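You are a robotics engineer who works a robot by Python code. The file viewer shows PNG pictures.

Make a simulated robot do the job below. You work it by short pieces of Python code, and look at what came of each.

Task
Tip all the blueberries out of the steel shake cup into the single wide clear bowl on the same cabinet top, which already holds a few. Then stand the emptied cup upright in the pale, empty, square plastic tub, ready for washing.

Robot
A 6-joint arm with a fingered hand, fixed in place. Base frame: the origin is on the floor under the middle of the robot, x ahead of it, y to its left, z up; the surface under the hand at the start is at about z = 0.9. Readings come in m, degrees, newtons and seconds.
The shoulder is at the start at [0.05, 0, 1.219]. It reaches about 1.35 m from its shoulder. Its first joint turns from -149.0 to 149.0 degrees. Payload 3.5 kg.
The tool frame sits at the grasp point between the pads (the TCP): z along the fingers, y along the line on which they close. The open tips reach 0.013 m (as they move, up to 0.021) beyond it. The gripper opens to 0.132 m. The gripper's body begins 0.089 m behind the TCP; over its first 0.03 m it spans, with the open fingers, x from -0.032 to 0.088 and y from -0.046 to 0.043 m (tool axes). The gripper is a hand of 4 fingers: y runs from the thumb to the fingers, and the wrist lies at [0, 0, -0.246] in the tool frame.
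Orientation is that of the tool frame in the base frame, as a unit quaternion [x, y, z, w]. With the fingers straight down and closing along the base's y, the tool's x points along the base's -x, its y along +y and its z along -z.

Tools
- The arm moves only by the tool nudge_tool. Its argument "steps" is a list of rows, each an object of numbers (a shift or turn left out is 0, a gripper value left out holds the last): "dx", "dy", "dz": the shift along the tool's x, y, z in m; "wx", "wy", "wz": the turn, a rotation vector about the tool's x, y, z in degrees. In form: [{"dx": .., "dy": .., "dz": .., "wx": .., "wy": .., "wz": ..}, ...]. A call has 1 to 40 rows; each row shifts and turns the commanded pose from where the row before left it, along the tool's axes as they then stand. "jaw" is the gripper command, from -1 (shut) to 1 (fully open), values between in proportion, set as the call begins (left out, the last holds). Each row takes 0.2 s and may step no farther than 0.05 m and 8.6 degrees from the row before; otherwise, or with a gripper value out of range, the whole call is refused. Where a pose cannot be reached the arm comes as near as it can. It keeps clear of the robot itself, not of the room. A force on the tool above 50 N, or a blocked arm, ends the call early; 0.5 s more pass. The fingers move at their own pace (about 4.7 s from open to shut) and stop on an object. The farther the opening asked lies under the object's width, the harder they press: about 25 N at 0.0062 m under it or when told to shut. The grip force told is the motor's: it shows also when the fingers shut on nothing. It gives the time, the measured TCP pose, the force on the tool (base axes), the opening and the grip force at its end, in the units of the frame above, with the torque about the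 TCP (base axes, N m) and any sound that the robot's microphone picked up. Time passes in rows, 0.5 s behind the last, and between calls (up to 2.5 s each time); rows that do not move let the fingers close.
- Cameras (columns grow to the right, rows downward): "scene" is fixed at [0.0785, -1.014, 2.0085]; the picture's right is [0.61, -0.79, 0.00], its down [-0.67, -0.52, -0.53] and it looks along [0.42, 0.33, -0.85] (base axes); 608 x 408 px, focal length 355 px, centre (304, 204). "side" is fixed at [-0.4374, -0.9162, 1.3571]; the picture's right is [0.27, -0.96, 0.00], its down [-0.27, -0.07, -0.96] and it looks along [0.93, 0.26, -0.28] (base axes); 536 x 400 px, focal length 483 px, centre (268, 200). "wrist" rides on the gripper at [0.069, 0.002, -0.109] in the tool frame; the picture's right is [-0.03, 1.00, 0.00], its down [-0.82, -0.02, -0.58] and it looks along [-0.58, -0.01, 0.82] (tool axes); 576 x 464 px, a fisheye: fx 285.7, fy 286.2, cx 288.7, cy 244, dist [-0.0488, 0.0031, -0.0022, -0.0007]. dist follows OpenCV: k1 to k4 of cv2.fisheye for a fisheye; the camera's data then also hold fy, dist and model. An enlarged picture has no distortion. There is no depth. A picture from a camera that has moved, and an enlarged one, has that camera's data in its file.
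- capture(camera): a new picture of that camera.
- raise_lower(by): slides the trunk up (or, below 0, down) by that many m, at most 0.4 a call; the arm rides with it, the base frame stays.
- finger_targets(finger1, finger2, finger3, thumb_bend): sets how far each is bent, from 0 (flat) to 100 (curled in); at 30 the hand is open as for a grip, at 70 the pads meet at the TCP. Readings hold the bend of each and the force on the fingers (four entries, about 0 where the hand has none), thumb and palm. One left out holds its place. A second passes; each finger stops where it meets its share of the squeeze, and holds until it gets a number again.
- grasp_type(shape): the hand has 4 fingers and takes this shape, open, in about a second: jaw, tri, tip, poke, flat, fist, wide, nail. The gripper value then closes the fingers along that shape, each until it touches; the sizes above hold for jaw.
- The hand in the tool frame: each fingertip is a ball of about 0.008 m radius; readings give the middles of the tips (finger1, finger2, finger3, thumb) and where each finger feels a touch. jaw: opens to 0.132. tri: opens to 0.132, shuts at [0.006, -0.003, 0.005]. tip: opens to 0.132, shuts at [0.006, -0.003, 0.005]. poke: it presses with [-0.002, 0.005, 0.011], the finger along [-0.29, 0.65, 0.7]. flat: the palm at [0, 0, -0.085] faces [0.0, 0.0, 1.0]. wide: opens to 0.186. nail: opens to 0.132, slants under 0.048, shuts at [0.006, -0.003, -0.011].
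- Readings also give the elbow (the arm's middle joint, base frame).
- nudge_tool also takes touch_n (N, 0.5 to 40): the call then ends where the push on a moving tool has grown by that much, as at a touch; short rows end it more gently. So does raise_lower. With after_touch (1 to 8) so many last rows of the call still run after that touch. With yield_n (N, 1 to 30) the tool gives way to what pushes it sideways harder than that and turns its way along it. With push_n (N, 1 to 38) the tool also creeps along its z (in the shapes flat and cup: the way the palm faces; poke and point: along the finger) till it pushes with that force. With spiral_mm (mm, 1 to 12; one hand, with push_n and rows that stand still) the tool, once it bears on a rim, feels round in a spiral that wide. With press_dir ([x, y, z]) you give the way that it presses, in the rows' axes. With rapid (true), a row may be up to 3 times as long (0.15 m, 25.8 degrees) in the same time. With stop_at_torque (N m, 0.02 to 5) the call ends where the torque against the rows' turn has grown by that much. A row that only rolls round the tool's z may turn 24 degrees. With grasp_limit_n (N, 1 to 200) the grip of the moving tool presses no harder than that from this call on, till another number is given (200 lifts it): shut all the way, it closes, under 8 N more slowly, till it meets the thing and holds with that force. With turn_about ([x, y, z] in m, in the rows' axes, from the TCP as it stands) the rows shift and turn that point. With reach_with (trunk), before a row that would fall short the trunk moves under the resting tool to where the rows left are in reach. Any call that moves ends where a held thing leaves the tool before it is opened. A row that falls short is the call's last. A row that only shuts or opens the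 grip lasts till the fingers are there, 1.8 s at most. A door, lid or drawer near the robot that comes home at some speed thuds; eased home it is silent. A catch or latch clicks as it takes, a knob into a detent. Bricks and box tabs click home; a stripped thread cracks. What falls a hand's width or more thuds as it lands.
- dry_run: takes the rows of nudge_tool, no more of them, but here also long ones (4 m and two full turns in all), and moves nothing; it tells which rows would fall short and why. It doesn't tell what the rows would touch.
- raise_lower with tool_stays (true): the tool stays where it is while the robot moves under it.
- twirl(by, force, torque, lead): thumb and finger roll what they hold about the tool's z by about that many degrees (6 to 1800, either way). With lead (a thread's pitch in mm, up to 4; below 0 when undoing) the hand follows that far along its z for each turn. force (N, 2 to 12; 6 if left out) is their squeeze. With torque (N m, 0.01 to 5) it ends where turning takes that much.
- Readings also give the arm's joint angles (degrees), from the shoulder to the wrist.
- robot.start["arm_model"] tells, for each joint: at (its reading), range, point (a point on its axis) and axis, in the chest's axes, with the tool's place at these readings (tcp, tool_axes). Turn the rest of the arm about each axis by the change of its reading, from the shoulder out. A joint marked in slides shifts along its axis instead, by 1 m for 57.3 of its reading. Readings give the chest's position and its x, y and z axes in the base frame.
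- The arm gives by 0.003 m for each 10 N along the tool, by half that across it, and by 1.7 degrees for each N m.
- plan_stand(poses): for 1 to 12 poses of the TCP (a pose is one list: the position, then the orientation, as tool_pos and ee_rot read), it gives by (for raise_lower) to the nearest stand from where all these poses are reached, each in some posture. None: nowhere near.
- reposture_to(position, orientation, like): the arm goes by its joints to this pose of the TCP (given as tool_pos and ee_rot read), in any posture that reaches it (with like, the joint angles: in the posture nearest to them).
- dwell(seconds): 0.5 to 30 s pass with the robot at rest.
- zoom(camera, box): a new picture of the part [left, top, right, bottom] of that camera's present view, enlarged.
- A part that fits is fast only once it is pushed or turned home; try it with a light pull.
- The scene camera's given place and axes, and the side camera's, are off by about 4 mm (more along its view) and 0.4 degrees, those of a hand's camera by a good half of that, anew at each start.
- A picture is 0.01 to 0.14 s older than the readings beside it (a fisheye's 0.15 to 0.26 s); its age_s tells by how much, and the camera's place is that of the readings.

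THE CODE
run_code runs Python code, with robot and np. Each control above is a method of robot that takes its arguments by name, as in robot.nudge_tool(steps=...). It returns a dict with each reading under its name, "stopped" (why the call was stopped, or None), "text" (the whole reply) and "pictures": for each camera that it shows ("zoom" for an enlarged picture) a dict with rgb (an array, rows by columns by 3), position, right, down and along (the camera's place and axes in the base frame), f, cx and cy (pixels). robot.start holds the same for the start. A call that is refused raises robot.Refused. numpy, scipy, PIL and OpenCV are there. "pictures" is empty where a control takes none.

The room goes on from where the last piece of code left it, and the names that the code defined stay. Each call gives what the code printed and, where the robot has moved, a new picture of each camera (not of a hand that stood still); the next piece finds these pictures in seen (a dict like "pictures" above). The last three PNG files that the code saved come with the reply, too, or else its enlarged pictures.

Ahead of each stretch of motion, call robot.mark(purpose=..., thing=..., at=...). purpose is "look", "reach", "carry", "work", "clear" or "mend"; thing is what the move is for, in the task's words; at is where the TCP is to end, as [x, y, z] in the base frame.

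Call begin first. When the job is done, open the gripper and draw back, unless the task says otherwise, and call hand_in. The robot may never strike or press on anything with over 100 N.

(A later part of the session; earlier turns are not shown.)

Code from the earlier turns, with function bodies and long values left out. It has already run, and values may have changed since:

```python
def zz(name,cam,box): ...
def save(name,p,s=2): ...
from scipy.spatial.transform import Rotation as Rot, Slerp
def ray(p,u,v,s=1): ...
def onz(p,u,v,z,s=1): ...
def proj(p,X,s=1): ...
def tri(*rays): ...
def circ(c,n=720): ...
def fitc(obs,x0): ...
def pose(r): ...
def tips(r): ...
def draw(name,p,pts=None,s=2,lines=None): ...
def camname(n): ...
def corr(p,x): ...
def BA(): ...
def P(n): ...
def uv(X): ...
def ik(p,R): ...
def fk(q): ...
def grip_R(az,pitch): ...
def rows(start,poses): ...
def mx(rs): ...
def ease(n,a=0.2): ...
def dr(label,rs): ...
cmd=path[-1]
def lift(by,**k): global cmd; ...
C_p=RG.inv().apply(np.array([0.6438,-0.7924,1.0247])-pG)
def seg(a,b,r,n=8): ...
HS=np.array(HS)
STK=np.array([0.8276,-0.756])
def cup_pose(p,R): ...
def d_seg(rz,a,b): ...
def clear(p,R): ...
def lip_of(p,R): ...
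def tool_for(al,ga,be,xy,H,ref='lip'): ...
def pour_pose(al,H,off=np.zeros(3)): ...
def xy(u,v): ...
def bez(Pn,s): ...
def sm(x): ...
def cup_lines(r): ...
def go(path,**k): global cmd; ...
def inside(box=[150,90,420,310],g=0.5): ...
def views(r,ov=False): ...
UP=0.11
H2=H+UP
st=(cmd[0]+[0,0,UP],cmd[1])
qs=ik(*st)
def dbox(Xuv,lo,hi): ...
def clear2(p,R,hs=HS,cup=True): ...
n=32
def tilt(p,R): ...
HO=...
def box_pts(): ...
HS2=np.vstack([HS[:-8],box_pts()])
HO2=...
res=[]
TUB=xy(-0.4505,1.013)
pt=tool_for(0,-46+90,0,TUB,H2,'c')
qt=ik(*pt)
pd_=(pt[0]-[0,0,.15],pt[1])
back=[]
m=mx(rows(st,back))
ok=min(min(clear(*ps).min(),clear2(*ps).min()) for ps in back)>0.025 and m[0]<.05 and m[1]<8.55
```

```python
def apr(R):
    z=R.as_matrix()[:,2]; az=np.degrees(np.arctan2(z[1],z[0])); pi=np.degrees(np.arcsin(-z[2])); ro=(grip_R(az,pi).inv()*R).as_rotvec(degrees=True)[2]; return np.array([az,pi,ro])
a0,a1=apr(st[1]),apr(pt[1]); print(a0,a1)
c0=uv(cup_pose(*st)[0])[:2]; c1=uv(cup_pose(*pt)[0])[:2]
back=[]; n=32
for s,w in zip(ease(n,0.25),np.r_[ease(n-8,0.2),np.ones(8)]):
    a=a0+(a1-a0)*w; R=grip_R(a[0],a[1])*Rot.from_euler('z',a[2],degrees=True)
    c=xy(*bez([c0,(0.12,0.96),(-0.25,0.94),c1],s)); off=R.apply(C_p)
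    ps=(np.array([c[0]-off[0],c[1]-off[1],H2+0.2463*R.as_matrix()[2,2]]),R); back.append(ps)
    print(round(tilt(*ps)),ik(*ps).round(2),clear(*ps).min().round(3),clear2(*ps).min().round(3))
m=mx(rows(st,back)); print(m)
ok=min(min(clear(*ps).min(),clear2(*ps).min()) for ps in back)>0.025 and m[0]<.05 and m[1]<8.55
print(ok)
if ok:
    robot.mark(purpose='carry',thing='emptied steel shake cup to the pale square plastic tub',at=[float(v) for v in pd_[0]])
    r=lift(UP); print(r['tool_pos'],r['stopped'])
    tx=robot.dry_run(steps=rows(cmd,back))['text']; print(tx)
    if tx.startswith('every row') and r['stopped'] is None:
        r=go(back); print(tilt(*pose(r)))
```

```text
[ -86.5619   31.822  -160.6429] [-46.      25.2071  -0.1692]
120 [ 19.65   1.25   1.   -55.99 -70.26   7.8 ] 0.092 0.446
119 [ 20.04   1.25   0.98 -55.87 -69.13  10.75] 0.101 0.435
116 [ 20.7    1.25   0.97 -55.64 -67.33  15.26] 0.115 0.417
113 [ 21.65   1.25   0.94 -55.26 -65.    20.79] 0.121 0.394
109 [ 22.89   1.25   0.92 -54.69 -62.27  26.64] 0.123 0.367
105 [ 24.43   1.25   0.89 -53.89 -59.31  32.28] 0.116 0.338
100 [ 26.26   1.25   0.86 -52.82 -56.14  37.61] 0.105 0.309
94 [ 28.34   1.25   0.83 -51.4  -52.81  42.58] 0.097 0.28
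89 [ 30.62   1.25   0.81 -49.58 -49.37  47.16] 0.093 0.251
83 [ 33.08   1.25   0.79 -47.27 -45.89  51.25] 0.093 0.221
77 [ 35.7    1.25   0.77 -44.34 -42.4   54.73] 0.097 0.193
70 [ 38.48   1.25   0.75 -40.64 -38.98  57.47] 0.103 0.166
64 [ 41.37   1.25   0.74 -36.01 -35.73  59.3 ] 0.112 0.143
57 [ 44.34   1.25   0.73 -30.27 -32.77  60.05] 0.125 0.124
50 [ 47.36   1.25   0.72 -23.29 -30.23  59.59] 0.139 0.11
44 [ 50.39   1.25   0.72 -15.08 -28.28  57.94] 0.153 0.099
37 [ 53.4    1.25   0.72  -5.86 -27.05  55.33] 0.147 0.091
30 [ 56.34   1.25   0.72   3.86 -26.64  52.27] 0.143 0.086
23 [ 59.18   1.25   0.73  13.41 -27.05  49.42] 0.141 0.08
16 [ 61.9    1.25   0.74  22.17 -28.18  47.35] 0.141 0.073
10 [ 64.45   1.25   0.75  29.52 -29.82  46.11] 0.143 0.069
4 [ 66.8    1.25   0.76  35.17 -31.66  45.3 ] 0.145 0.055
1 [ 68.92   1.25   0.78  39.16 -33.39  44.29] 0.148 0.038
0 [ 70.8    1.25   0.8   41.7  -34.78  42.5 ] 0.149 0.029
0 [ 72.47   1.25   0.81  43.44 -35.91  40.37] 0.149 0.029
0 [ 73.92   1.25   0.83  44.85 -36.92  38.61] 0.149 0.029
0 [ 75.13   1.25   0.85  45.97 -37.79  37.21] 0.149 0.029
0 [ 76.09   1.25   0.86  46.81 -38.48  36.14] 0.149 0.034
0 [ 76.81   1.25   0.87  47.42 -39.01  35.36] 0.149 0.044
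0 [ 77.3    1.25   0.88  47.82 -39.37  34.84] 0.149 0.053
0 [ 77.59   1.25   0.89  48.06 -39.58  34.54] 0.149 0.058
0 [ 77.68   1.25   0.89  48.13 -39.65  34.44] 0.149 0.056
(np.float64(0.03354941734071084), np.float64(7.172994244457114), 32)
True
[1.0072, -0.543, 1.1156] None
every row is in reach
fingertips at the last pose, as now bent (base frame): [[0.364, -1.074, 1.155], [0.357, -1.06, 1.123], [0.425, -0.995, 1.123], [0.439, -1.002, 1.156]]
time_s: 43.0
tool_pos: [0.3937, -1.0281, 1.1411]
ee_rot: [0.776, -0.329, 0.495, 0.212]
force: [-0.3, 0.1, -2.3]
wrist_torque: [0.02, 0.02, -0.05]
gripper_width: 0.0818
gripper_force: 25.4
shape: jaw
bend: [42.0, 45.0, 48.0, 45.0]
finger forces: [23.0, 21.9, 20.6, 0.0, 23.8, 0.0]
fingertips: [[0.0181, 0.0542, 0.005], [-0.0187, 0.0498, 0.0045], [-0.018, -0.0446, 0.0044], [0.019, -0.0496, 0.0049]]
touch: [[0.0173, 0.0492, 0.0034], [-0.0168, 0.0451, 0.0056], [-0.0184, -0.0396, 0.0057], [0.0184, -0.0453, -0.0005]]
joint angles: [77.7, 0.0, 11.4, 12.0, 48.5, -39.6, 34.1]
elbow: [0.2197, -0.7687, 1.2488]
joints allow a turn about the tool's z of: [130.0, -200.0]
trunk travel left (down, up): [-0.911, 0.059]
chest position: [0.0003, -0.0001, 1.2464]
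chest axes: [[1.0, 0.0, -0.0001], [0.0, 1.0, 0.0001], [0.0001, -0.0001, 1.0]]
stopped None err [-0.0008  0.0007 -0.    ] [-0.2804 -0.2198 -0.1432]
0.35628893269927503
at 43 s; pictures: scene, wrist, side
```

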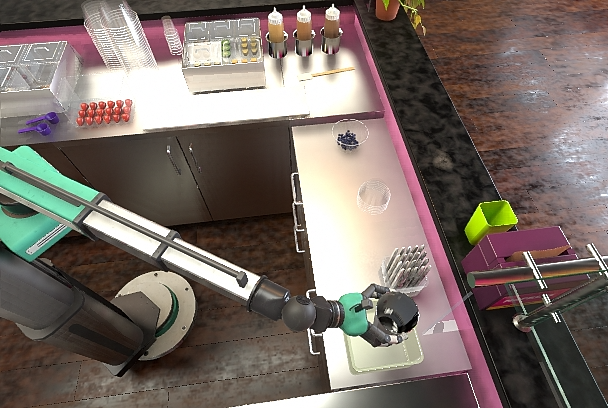

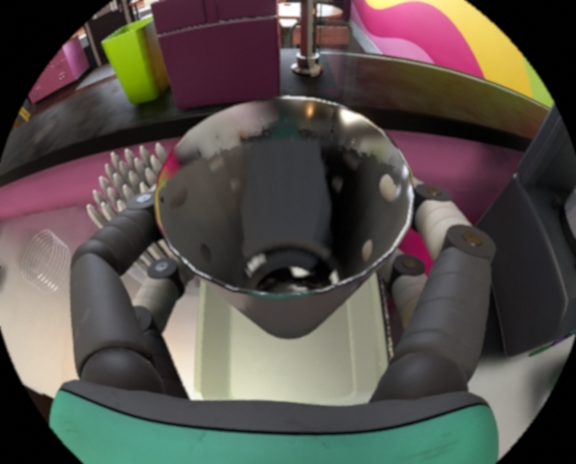

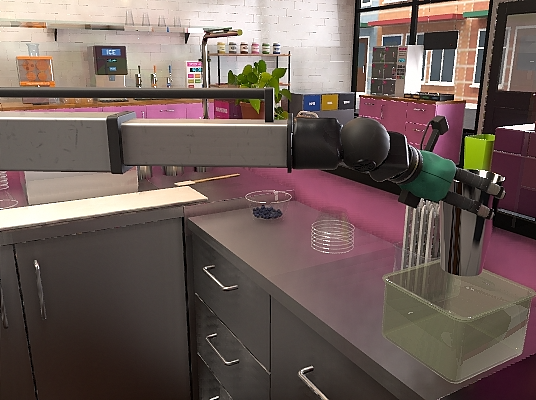

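```python
def rect(u0,u1,v0,v1,z): return np.array([np.r_[xy(u,v),z] for u,v in[(u0,v0),(u1,v0),(u1,v1),(u0,v1),(u0,v0)]])
L=cup_lines(r)+[rect(-.538,-.36,.92,1.099,.978)]
zz('t_side','side',[330,150,536,390]); draw('t_side',P('t_side'),None,2,L)
zz('t_scene','scene',[310,275,460,385]); draw('t_scene',P('t_scene'),None,2,L)
p=zz('t_wrist','wrist',[170,220,420,420]); draw('t_wrist',p,None,2,L)
```

```text
t_side (400, 536, 3) {'position': array([-0.4374, -0.9162,  1.3571]), 'right': array([ 0.2662, -0.9639,  0.    ]), 'down': array([-0.2674, -0.0738, -0.9608]), 'along': array([ 0.9261,  0.2558, -0.2774]), 'f': 804.5, 'cx': 89.3, 'cy': 83.3, 'age_s': 0.094}
t_scene (408, 608, 3) {'position': array([ 0.0785, -1.014 ,  2.0085]), 'right': array([ 0.6133, -0.7898,  0.    ]), 'down': array([-0.6688, -0.5194, -0.532 ]), 'along': array([ 0.4202,  0.3263, -0.8468]), 'f': 1317.1, 'cx': 3.6, 'cy': -263.3, 'age_s': 0.1}
t_wrist (576, 576, 3) {'position': array([ 0.3442, -0.9792,  1.2504]), 'right': array([-0.7254, -0.688 , -0.0202]), 'down': array([-0.5905,  0.6372, -0.4953]), 'along': array([ 0.3537, -0.3474, -0.8684]), 'f': 504.6, 'cx': 270.2, 'cy': 106.5, 'age_s': 0.222}
at 43 s; pictures: t_side.png, t_scene.png, t_wrist.png
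```

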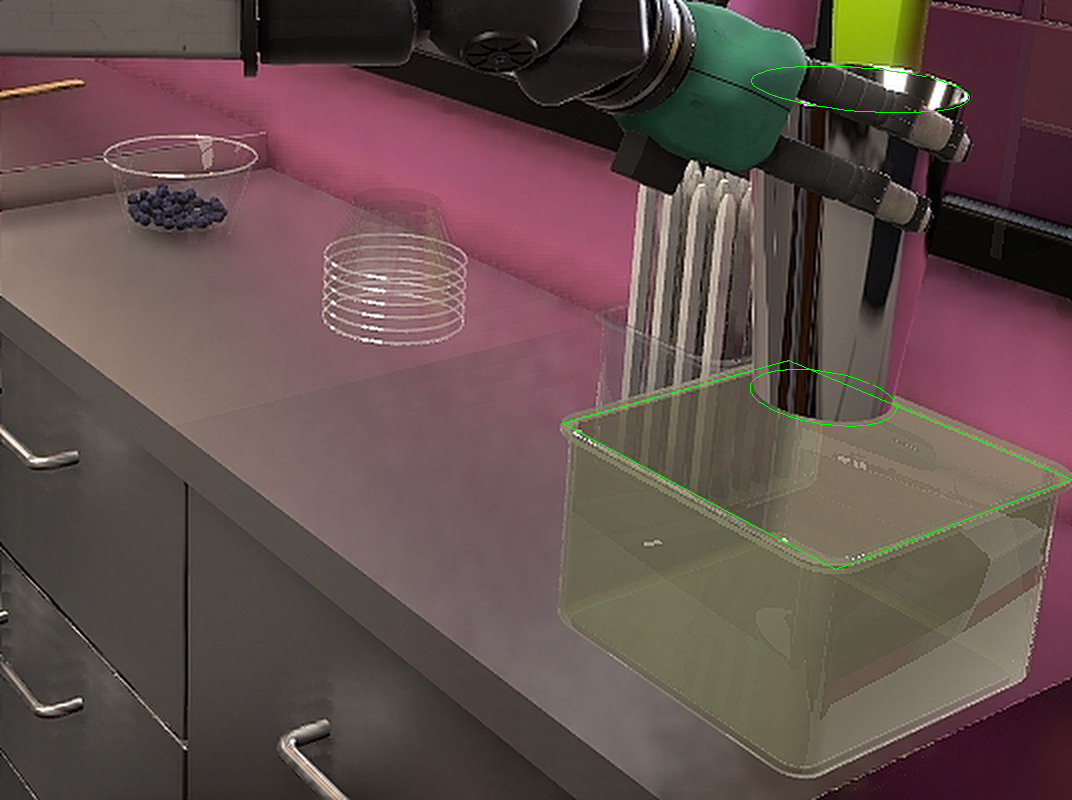

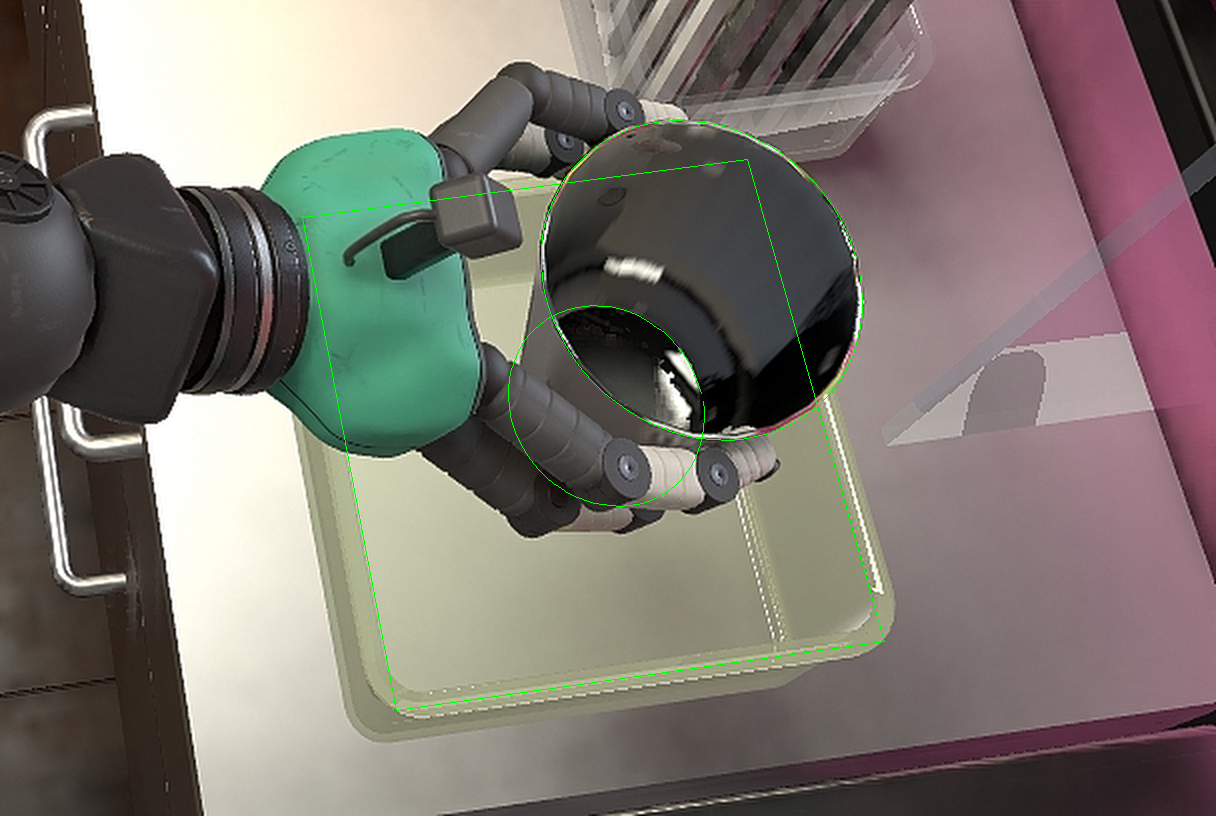

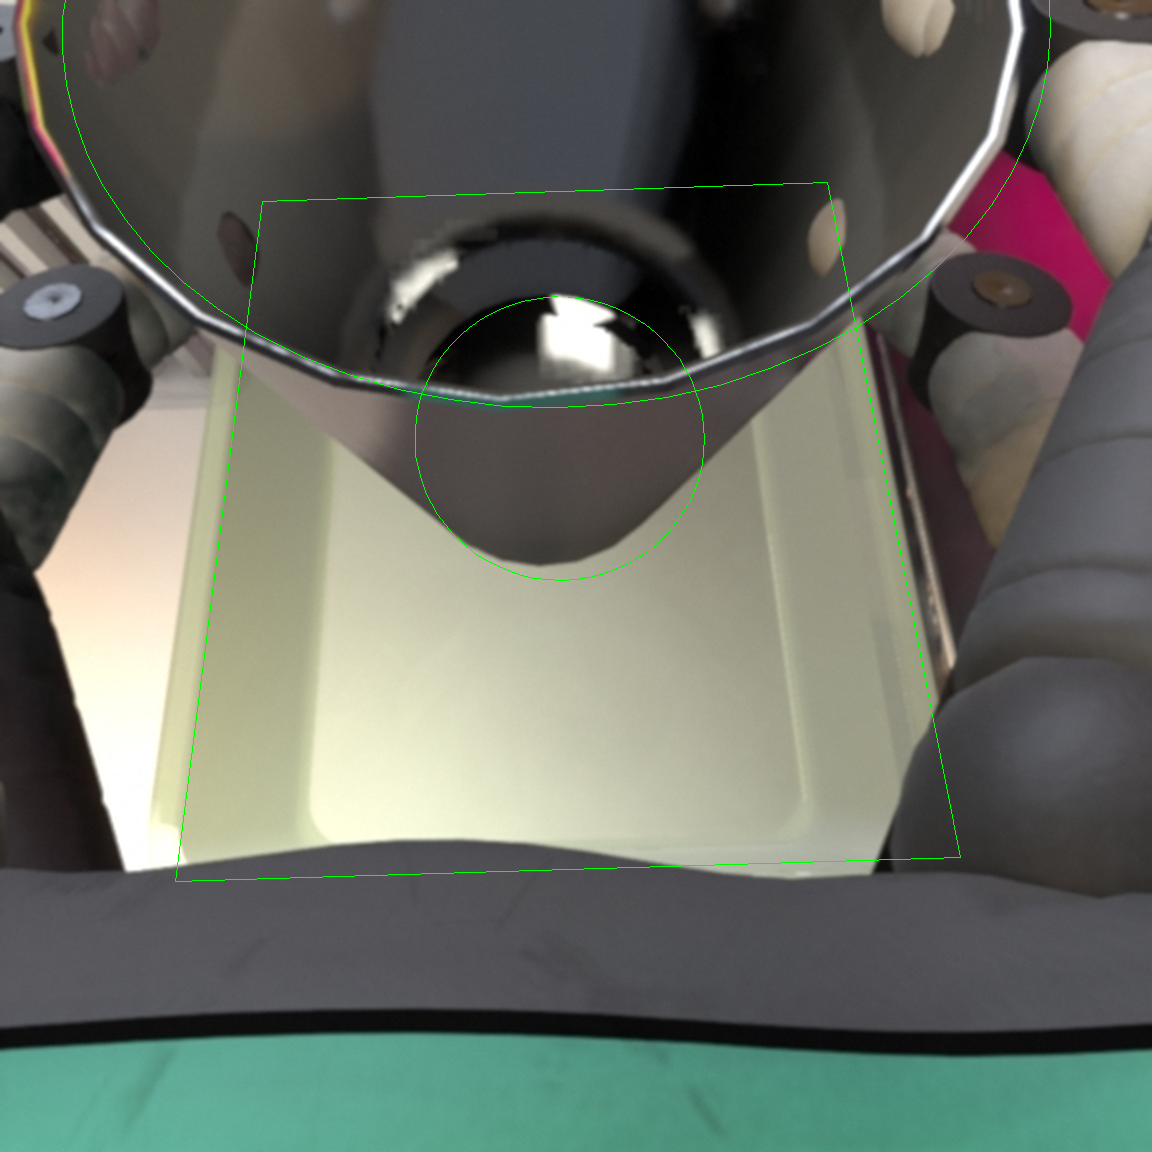

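```python
r=lift(-0.129); print(r['tool_pos'],r['force'],r['stopped'])
if r['stopped'] is None:
    r=robot.raise_lower(by=-0.022,touch_n=2.0); print(r['text'],r['stopped'])
L=cup_lines(r)
zz('t_side','side',[350,215,536,390]); draw('t_side',P('t_side'),None,2,L)
zz('t_scene','scene',[310,275,460,385]); draw('t_scene',P('t_scene'),None,2,L)
```

```text
[0.3953, -1.0282, 1.012] [0.1, 0.2, -1.7] None
time_s: 46.8
tool_pos: [0.3947, -1.0277, 0.9956]
ee_rot: [0.777, -0.329, 0.493, 0.211]
force: [0.9, 0.2, -2.1]
wrist_torque: [0.03, 0.0, -0.02]
gripper_width: 0.0818
gripper_force: 25.4
shape: jaw
bend: [42.0, 45.0, 48.0, 45.0]
finger forces: [22.6, 22.3, 21.2, 0.1, 23.7, 0.0]
fingertips: [[0.0181, 0.0542, 0.005], [-0.0187, 0.0498, 0.0045], [-0.018, -0.0446, 0.0044], [0.0174, -0.0503, 0.0051]]
touch: [[0.0181, 0.0489, 0.0035], [-0.0169, 0.045, 0.0063], [-0.0184, -0.04, 0.0057], [0.0185, -0.0465, 0.0004]]
joint angles: [77.7, 0.0, 11.4, 12.0, 48.2, -39.7, 34.4]
elbow: [0.2159, -0.7708, 1.1023]
trunk travel left (down, up): [-0.766, 0.204]
chest position: [0.0001, -0.0002, 1.1004]
chest axes: [[1.0, 0.0, 0.0], [0.0, 1.0, 0.0], [0.0, 0.0, 1.0]]
stopped: the force on the tool changed by as much as was asked; the commanded pose is now the measured one the force on the tool changed by as much as was asked; the commanded pose is now the measured one
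t_side (400, 536, 3) {'position': array([-0.4374, -0.9162,  1.3571]), 'right': array([ 0.2662, -0.9639,  0.    ]), 'down': array([-0.2674, -0.0738, -0.9608]), 'along': array([ 0.9261,  0.2558, -0.2774]), 'f': 1103.3, 'cx': -76.6, 'cy': -34.3, 'age_s': 0.09}
t_scene (408, 608, 3) {'position': array([ 0.0785, -1.014 ,  2.0085]), 'right': array([ 0.6133, -0.7898,  0.    ]), 'down': array([-0.6688, -0.5194, -0.532 ]), 'along': array([ 0.4202,  0.3263, -0.8468]), 'f': 1317.1, 'cx': 3.6, 'cy': -263.3, 'age_s': 0.096}
at 47 s; pictures: scene, wrist, side, t_side.png, t_scene.png
```

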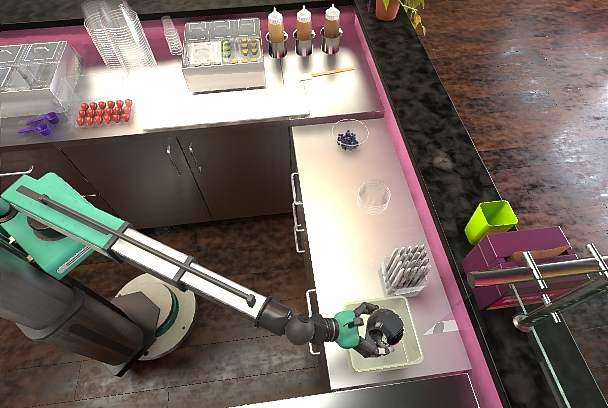

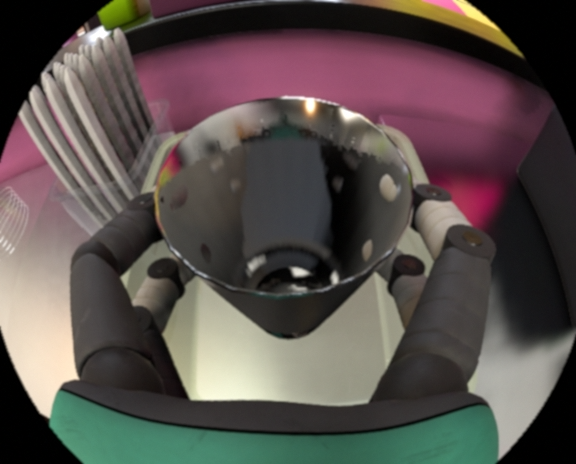

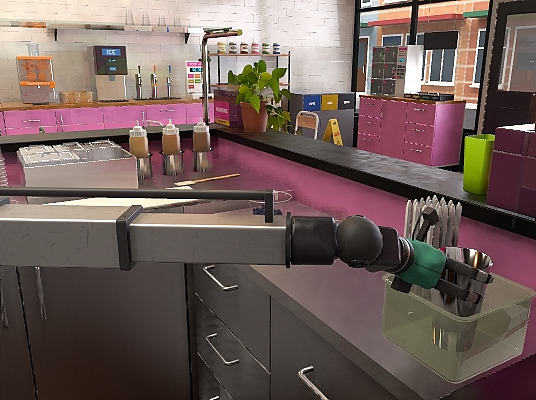

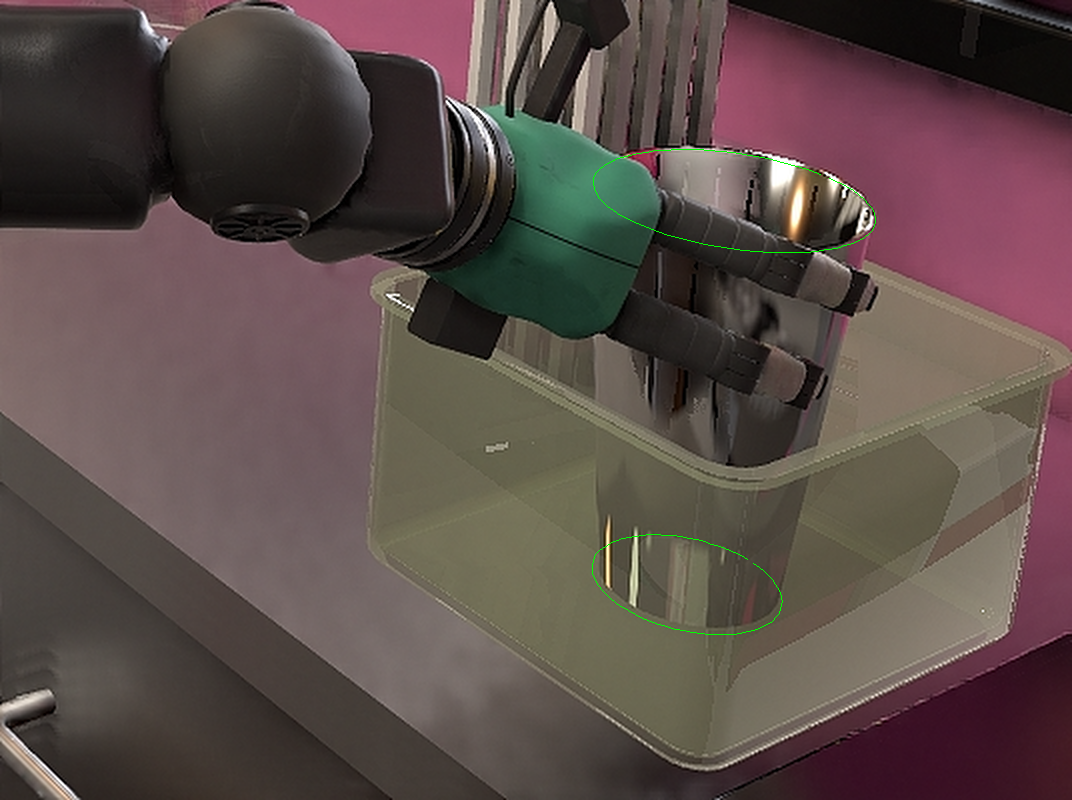

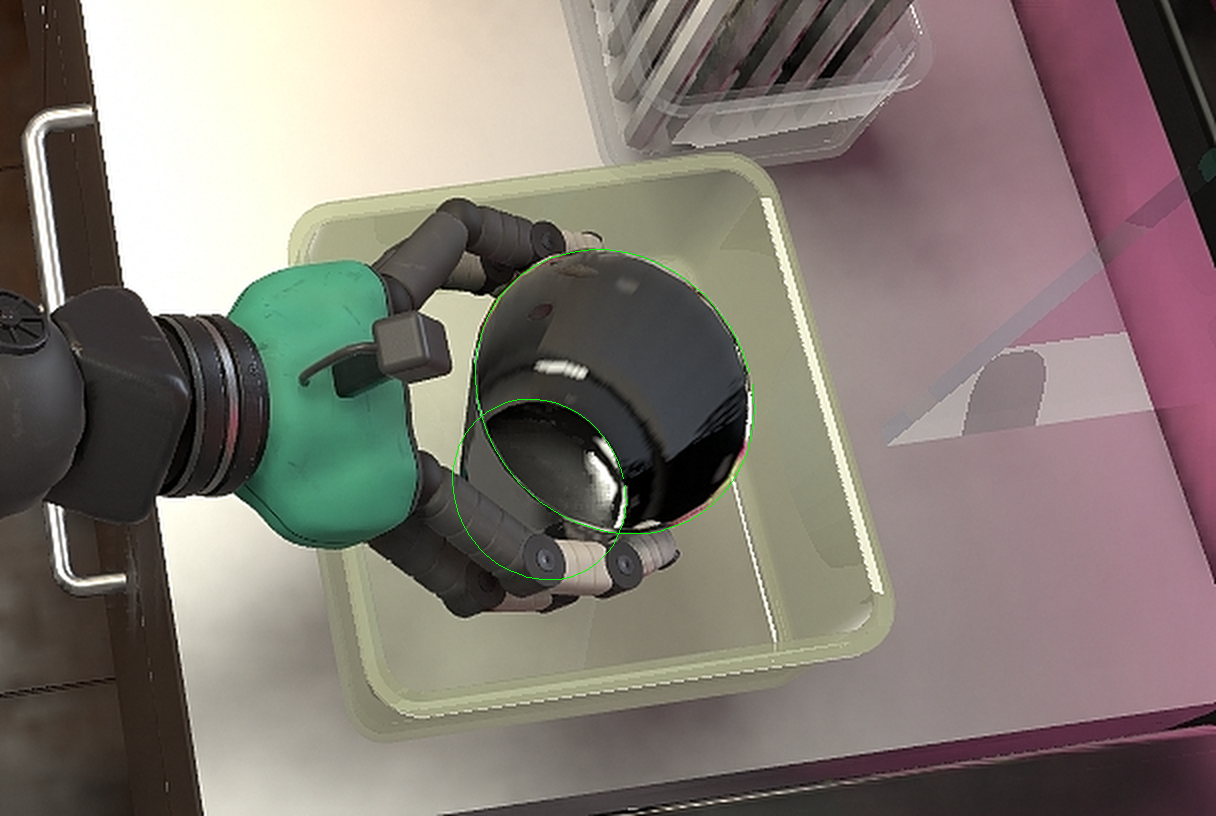

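```python
cmd=pose(r)
qe=ik(*cmd); qe[1]+=0.09; qe[2]-=0.15
robot.mark(purpose='clear',thing='steel shake cup in the tub',at=[float(v) for v in fk(qe)[0]])
r=robot.nudge_tool(steps=[{}],jaw=0.8); print(r['text'])
zz('t_scene','scene',[310,275,460,385]); draw('t_scene',P('t_scene'),None,2,cup_lines(r))
```

```text
time_s: 48.3
tool_pos: [0.3947, -1.0278, 0.9955]
ee_rot: [0.777, -0.329, 0.493, 0.21]
force: [0.1, 0.8, 0.0]
mean force: [-0.08, 0.05, -0.78]
wrist_torque: [0.0, 0.01, -0.02]
gripper_width: 0.1197
gripper_force: 0.1
shape: jaw
bend: [34.0, 34.0, 34.0, 34.0]
finger forces: [0.0, 0.1, 0.0, 0.1, 0.0, 0.0]
fingertips: [[0.018, 0.0668, 0.0062], [-0.0187, 0.0669, 0.0059], [-0.0179, -0.067, 0.0063], [0.0174, -0.0681, 0.005]]
joint angles: [77.7, 0.0, 11.4, 12.0, 48.2, -39.7, 34.4]
elbow: [0.2159, -0.7708, 1.1023]
joints allow a turn about the tool's z of: [130.0, -200.0]
trunk travel left (down, up): [-0.766, 0.204]
chest position: [0.0001, -0.0002, 1.1004]
chest axes: [[1.0, 0.0, 0.0], [0.0, 1.0, 0.0], [0.0, 0.0, 1.0]]
t_scene (408, 608, 3) {'position': array([ 0.0785, -1.014 ,  2.0085]), 'right': array([ 0.6133, -0.7898,  0.    ]), 'down': array([-0.6688, -0.5194, -0.532 ]), 'along': array([ 0.4202,  0.3263, -0.8468]), 'f': 1317.1, 'cx': 3.6, 'cy': -263.3, 'age_s': 0.08}
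at 48 s; pictures: scene, wrist, side, t_scene.png
```

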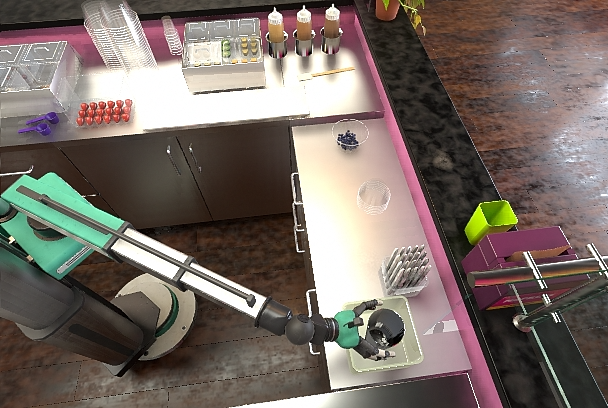

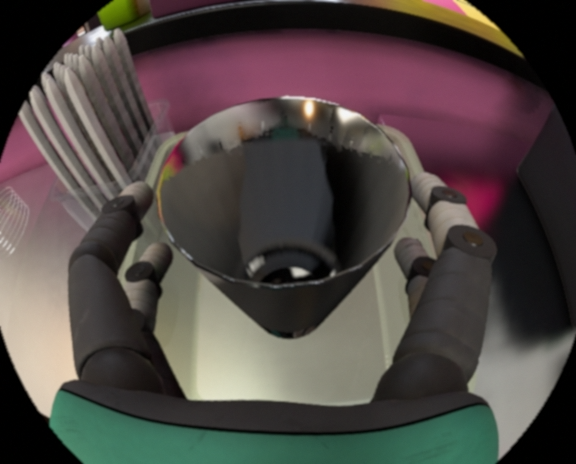

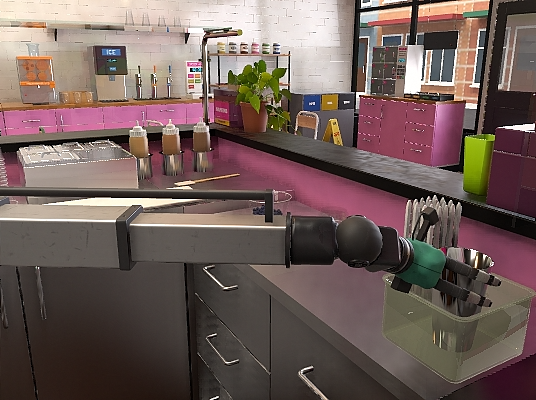

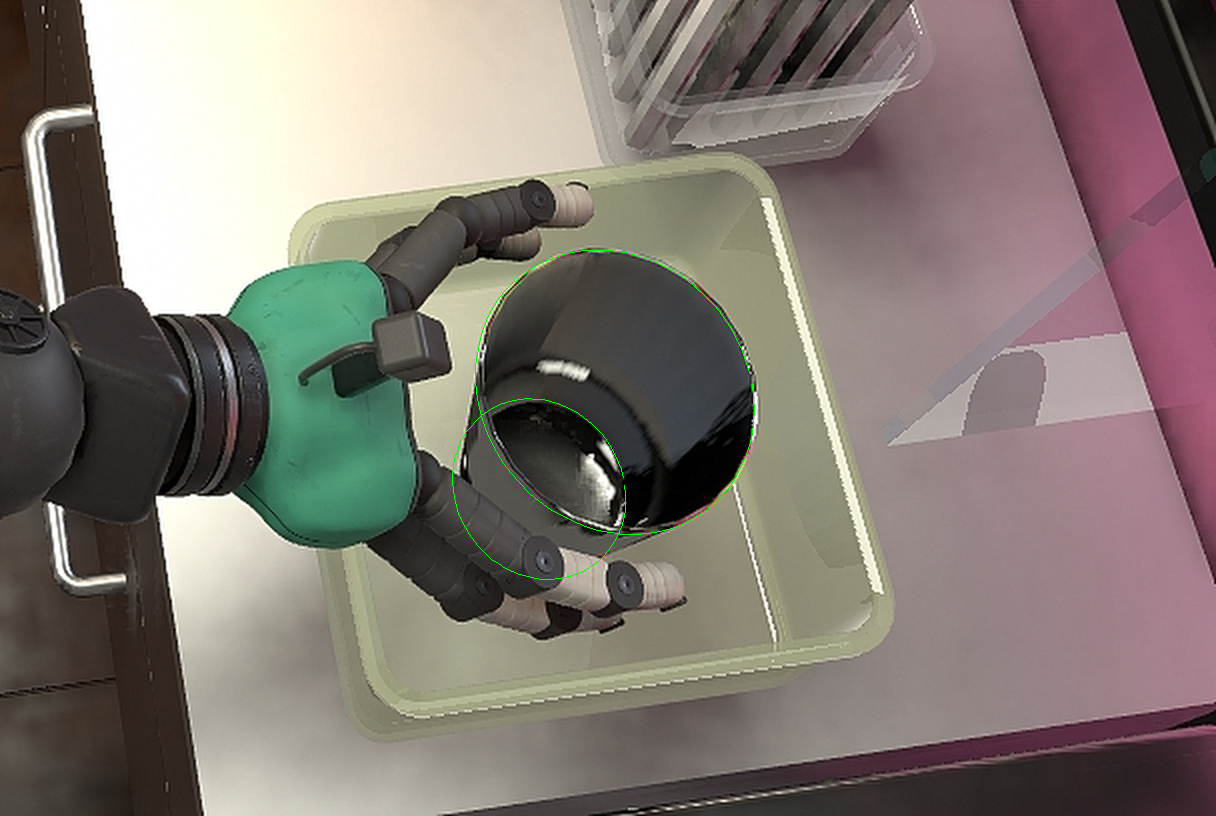

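```python
r=lift(0.09); print(r['tool_pos'],r['force'],r['stopped'])
inside([190,200,390,380])
if r['stopped'] is None:
    qa=ik(*cmd); r=go([fk(qa+(qe-qa)*s) for s in ease(7,0.4)],jaw=1)
zz('e_side','side',[190,160,536,400]); draw('e_side',P('e_side'),None,2)
zz('e_scene','scene',[275,105,455,226]); draw('e_scene',P('e_scene'),None,2)
```

```text
[0.3944, -1.0278, 1.0854] [0.4, 0.1, -0.1] None
in_wrist (576, 576, 3) {'position': array([ 0.3438, -0.9799,  1.1946]), 'right': array([-0.7249, -0.6885, -0.0219]), 'down': array([-0.5911,  0.6381, -0.4933]), 'along': array([ 0.3537, -0.3447, -0.8696]), 'f': 709.0, 'cx': 283.7, 'cy': 150.0, 'age_s': 0.22}
time_s: 51.5
tool_pos: [0.3608, -0.8806, 1.0873]
ee_rot: [0.777, -0.329, 0.494, 0.211]
force: [1.3, 0.6, 0.2]
wrist_torque: [0.03, -0.02, 0.0]
gripper_width: 0.1313
gripper_force: 0.0
shape: jaw
bend: [30.0, 30.0, 30.0, 30.0]
finger forces: [0.0, 0.0, 0.0, 0.0, 0.0, 0.0]
fingertips: [[0.0182, 0.0741, 0.0048], [-0.018, 0.0746, 0.0051], [-0.0181, -0.0741, 0.0062], [0.0192, -0.0734, 0.0054]]
joint angles: [77.8, 0.0, 7.1, 7.7, 48.4, -39.6, 34.2]
elbow: [0.1855, -0.6241, 1.1939]
joints allow a turn about the tool's z of: [130.0, -200.0]
trunk travel left (down, up): [-0.856, 0.114]
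chest position: [-0.0007, 0.0002, 1.1912]
chest axes: [[1.0, 0.0, 0.0], [0.0, 1.0, -0.0001], [0.0, 0.0001, 1.0]]
stopped None err [-0.0018  0.0006  0.0017] [-0.0377 -0.089   0.0242]
e_side (400, 536, 3) {'position': array([-0.4374, -0.9162,  1.3571]), 'right': array([ 0.2662, -0.9639,  0.    ]), 'down': array([-0.2674, -0.0738, -0.9608]), 'along': array([ 0.9261,  0.2558, -0.2774]), 'f': 747.8, 'cx': 120.8, 'cy': 90.2, 'age_s': 0.083}
e_scene (408, 608, 3) {'position': array([ 0.0785, -1.014 ,  2.0085]), 'right': array([ 0.6133, -0.7898,  0.    ]), 'down': array([-0.6688, -0.5194, -0.532 ]), 'along': array([ 0.4202,  0.3263, -0.8468]), 'f': 1197.4, 'cx': 98.3, 'cy': 333.8, 'age_s': 0.089}
at 52 s; pictures: scene, wrist, side, in_wrist.png, e_side.png, e_scene.png
```

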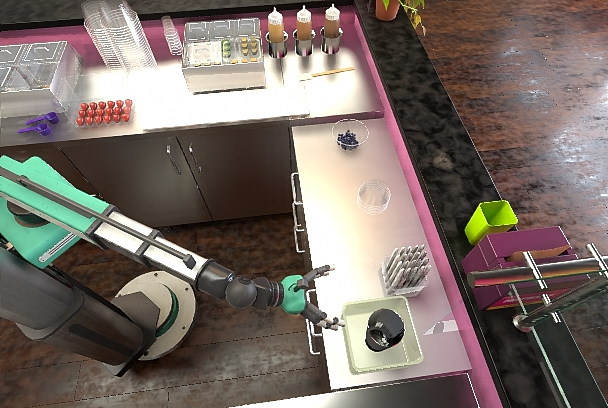

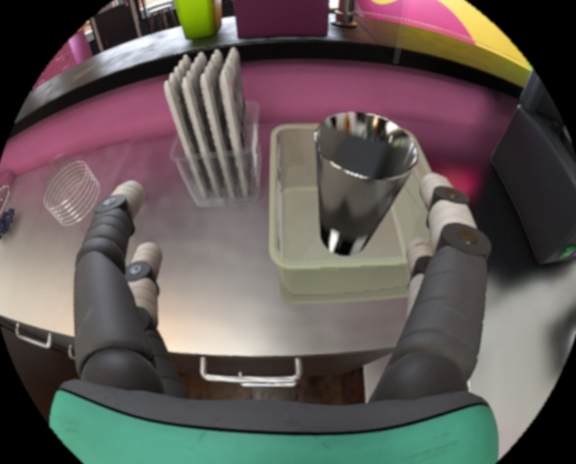

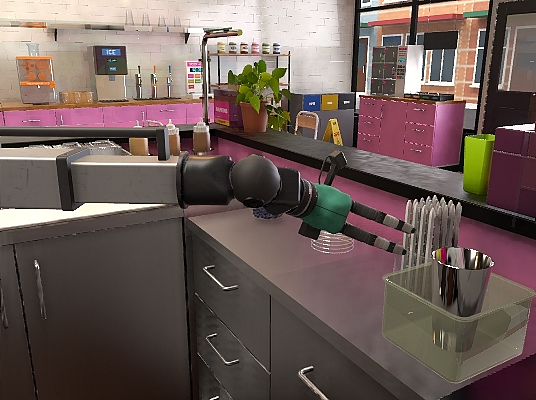

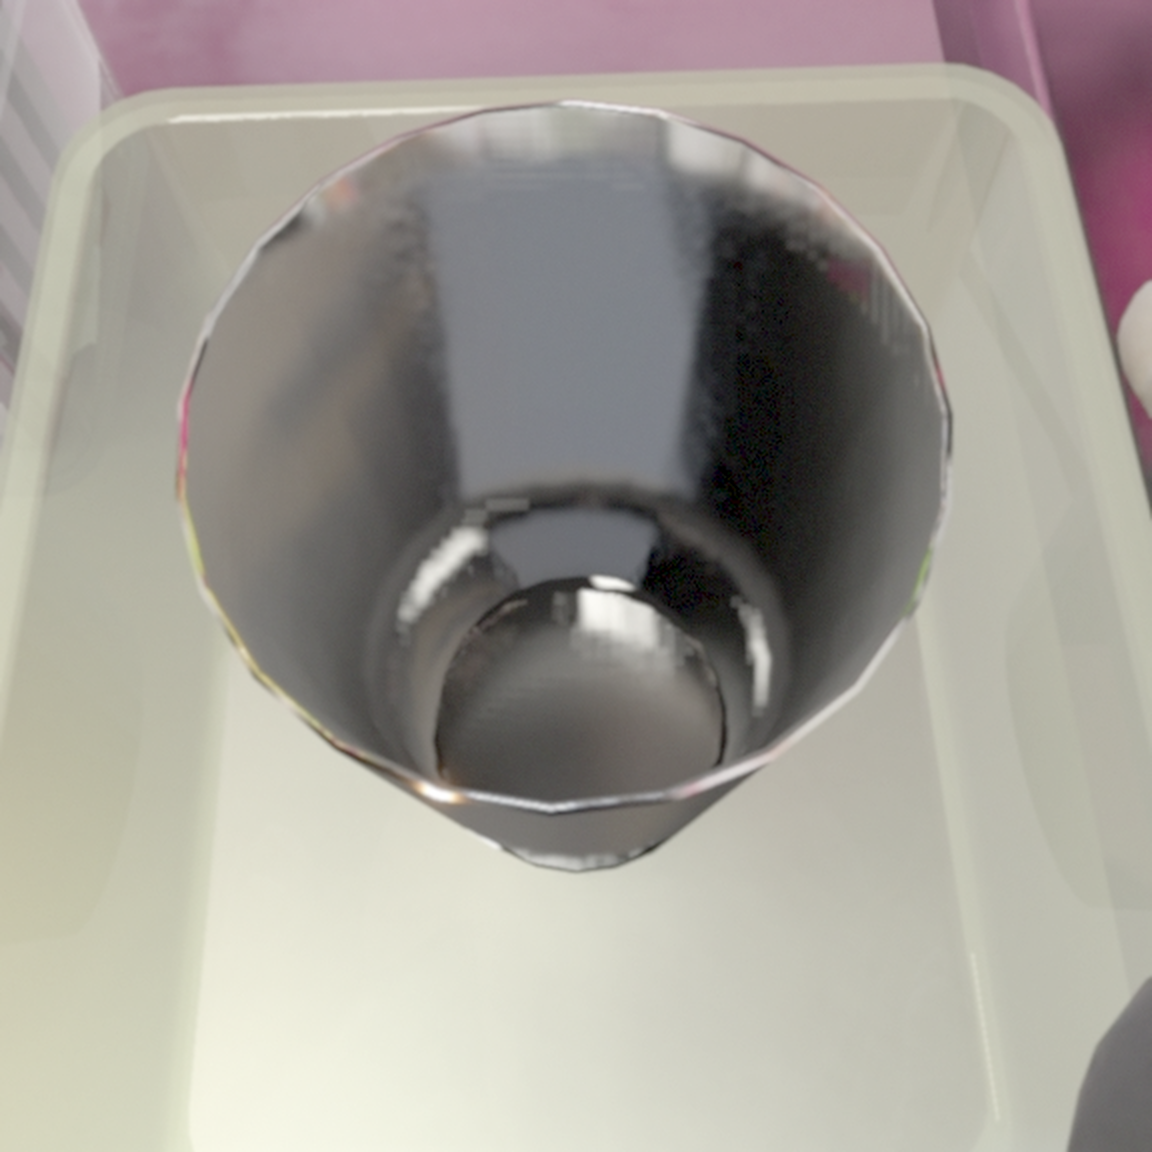

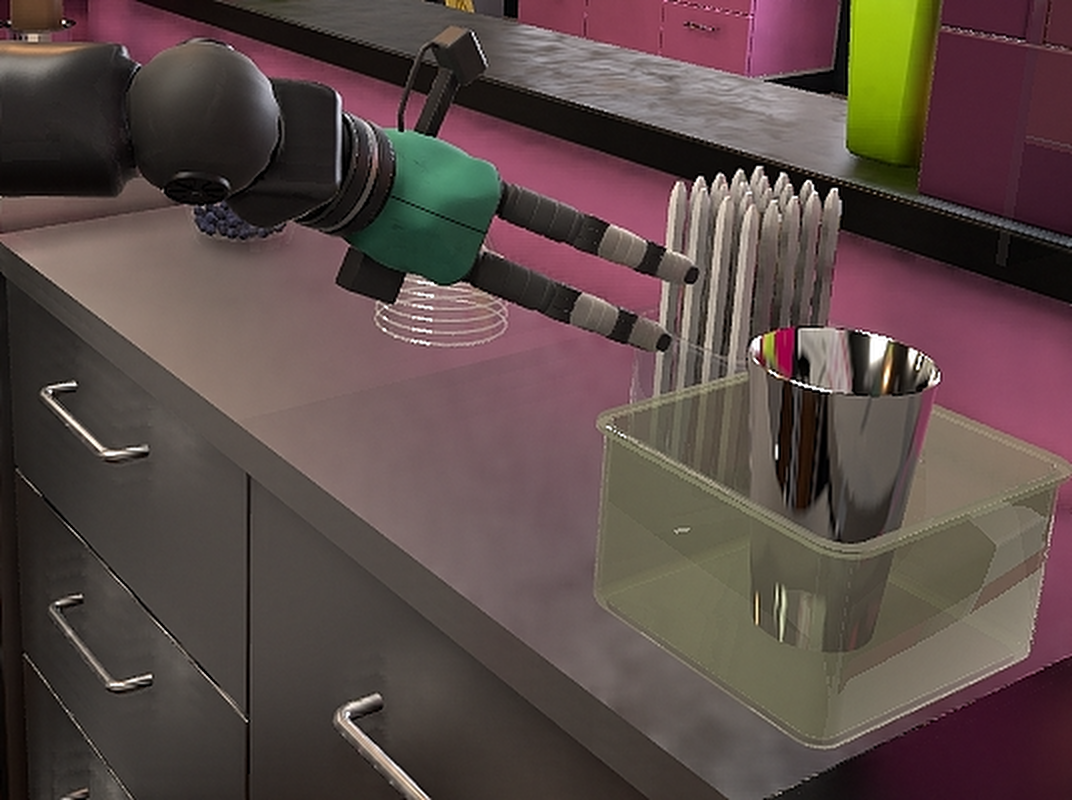

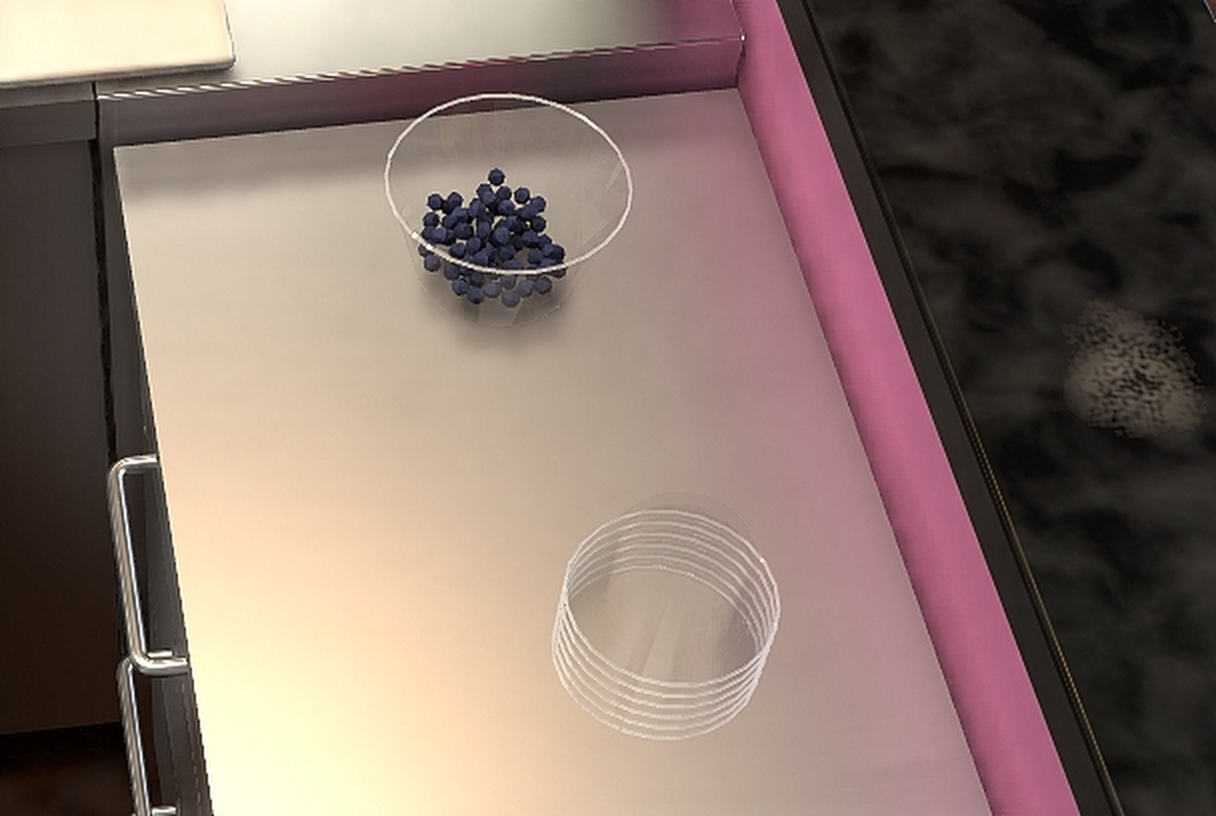

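Request:
hand_in()

```text
Handed in.
```

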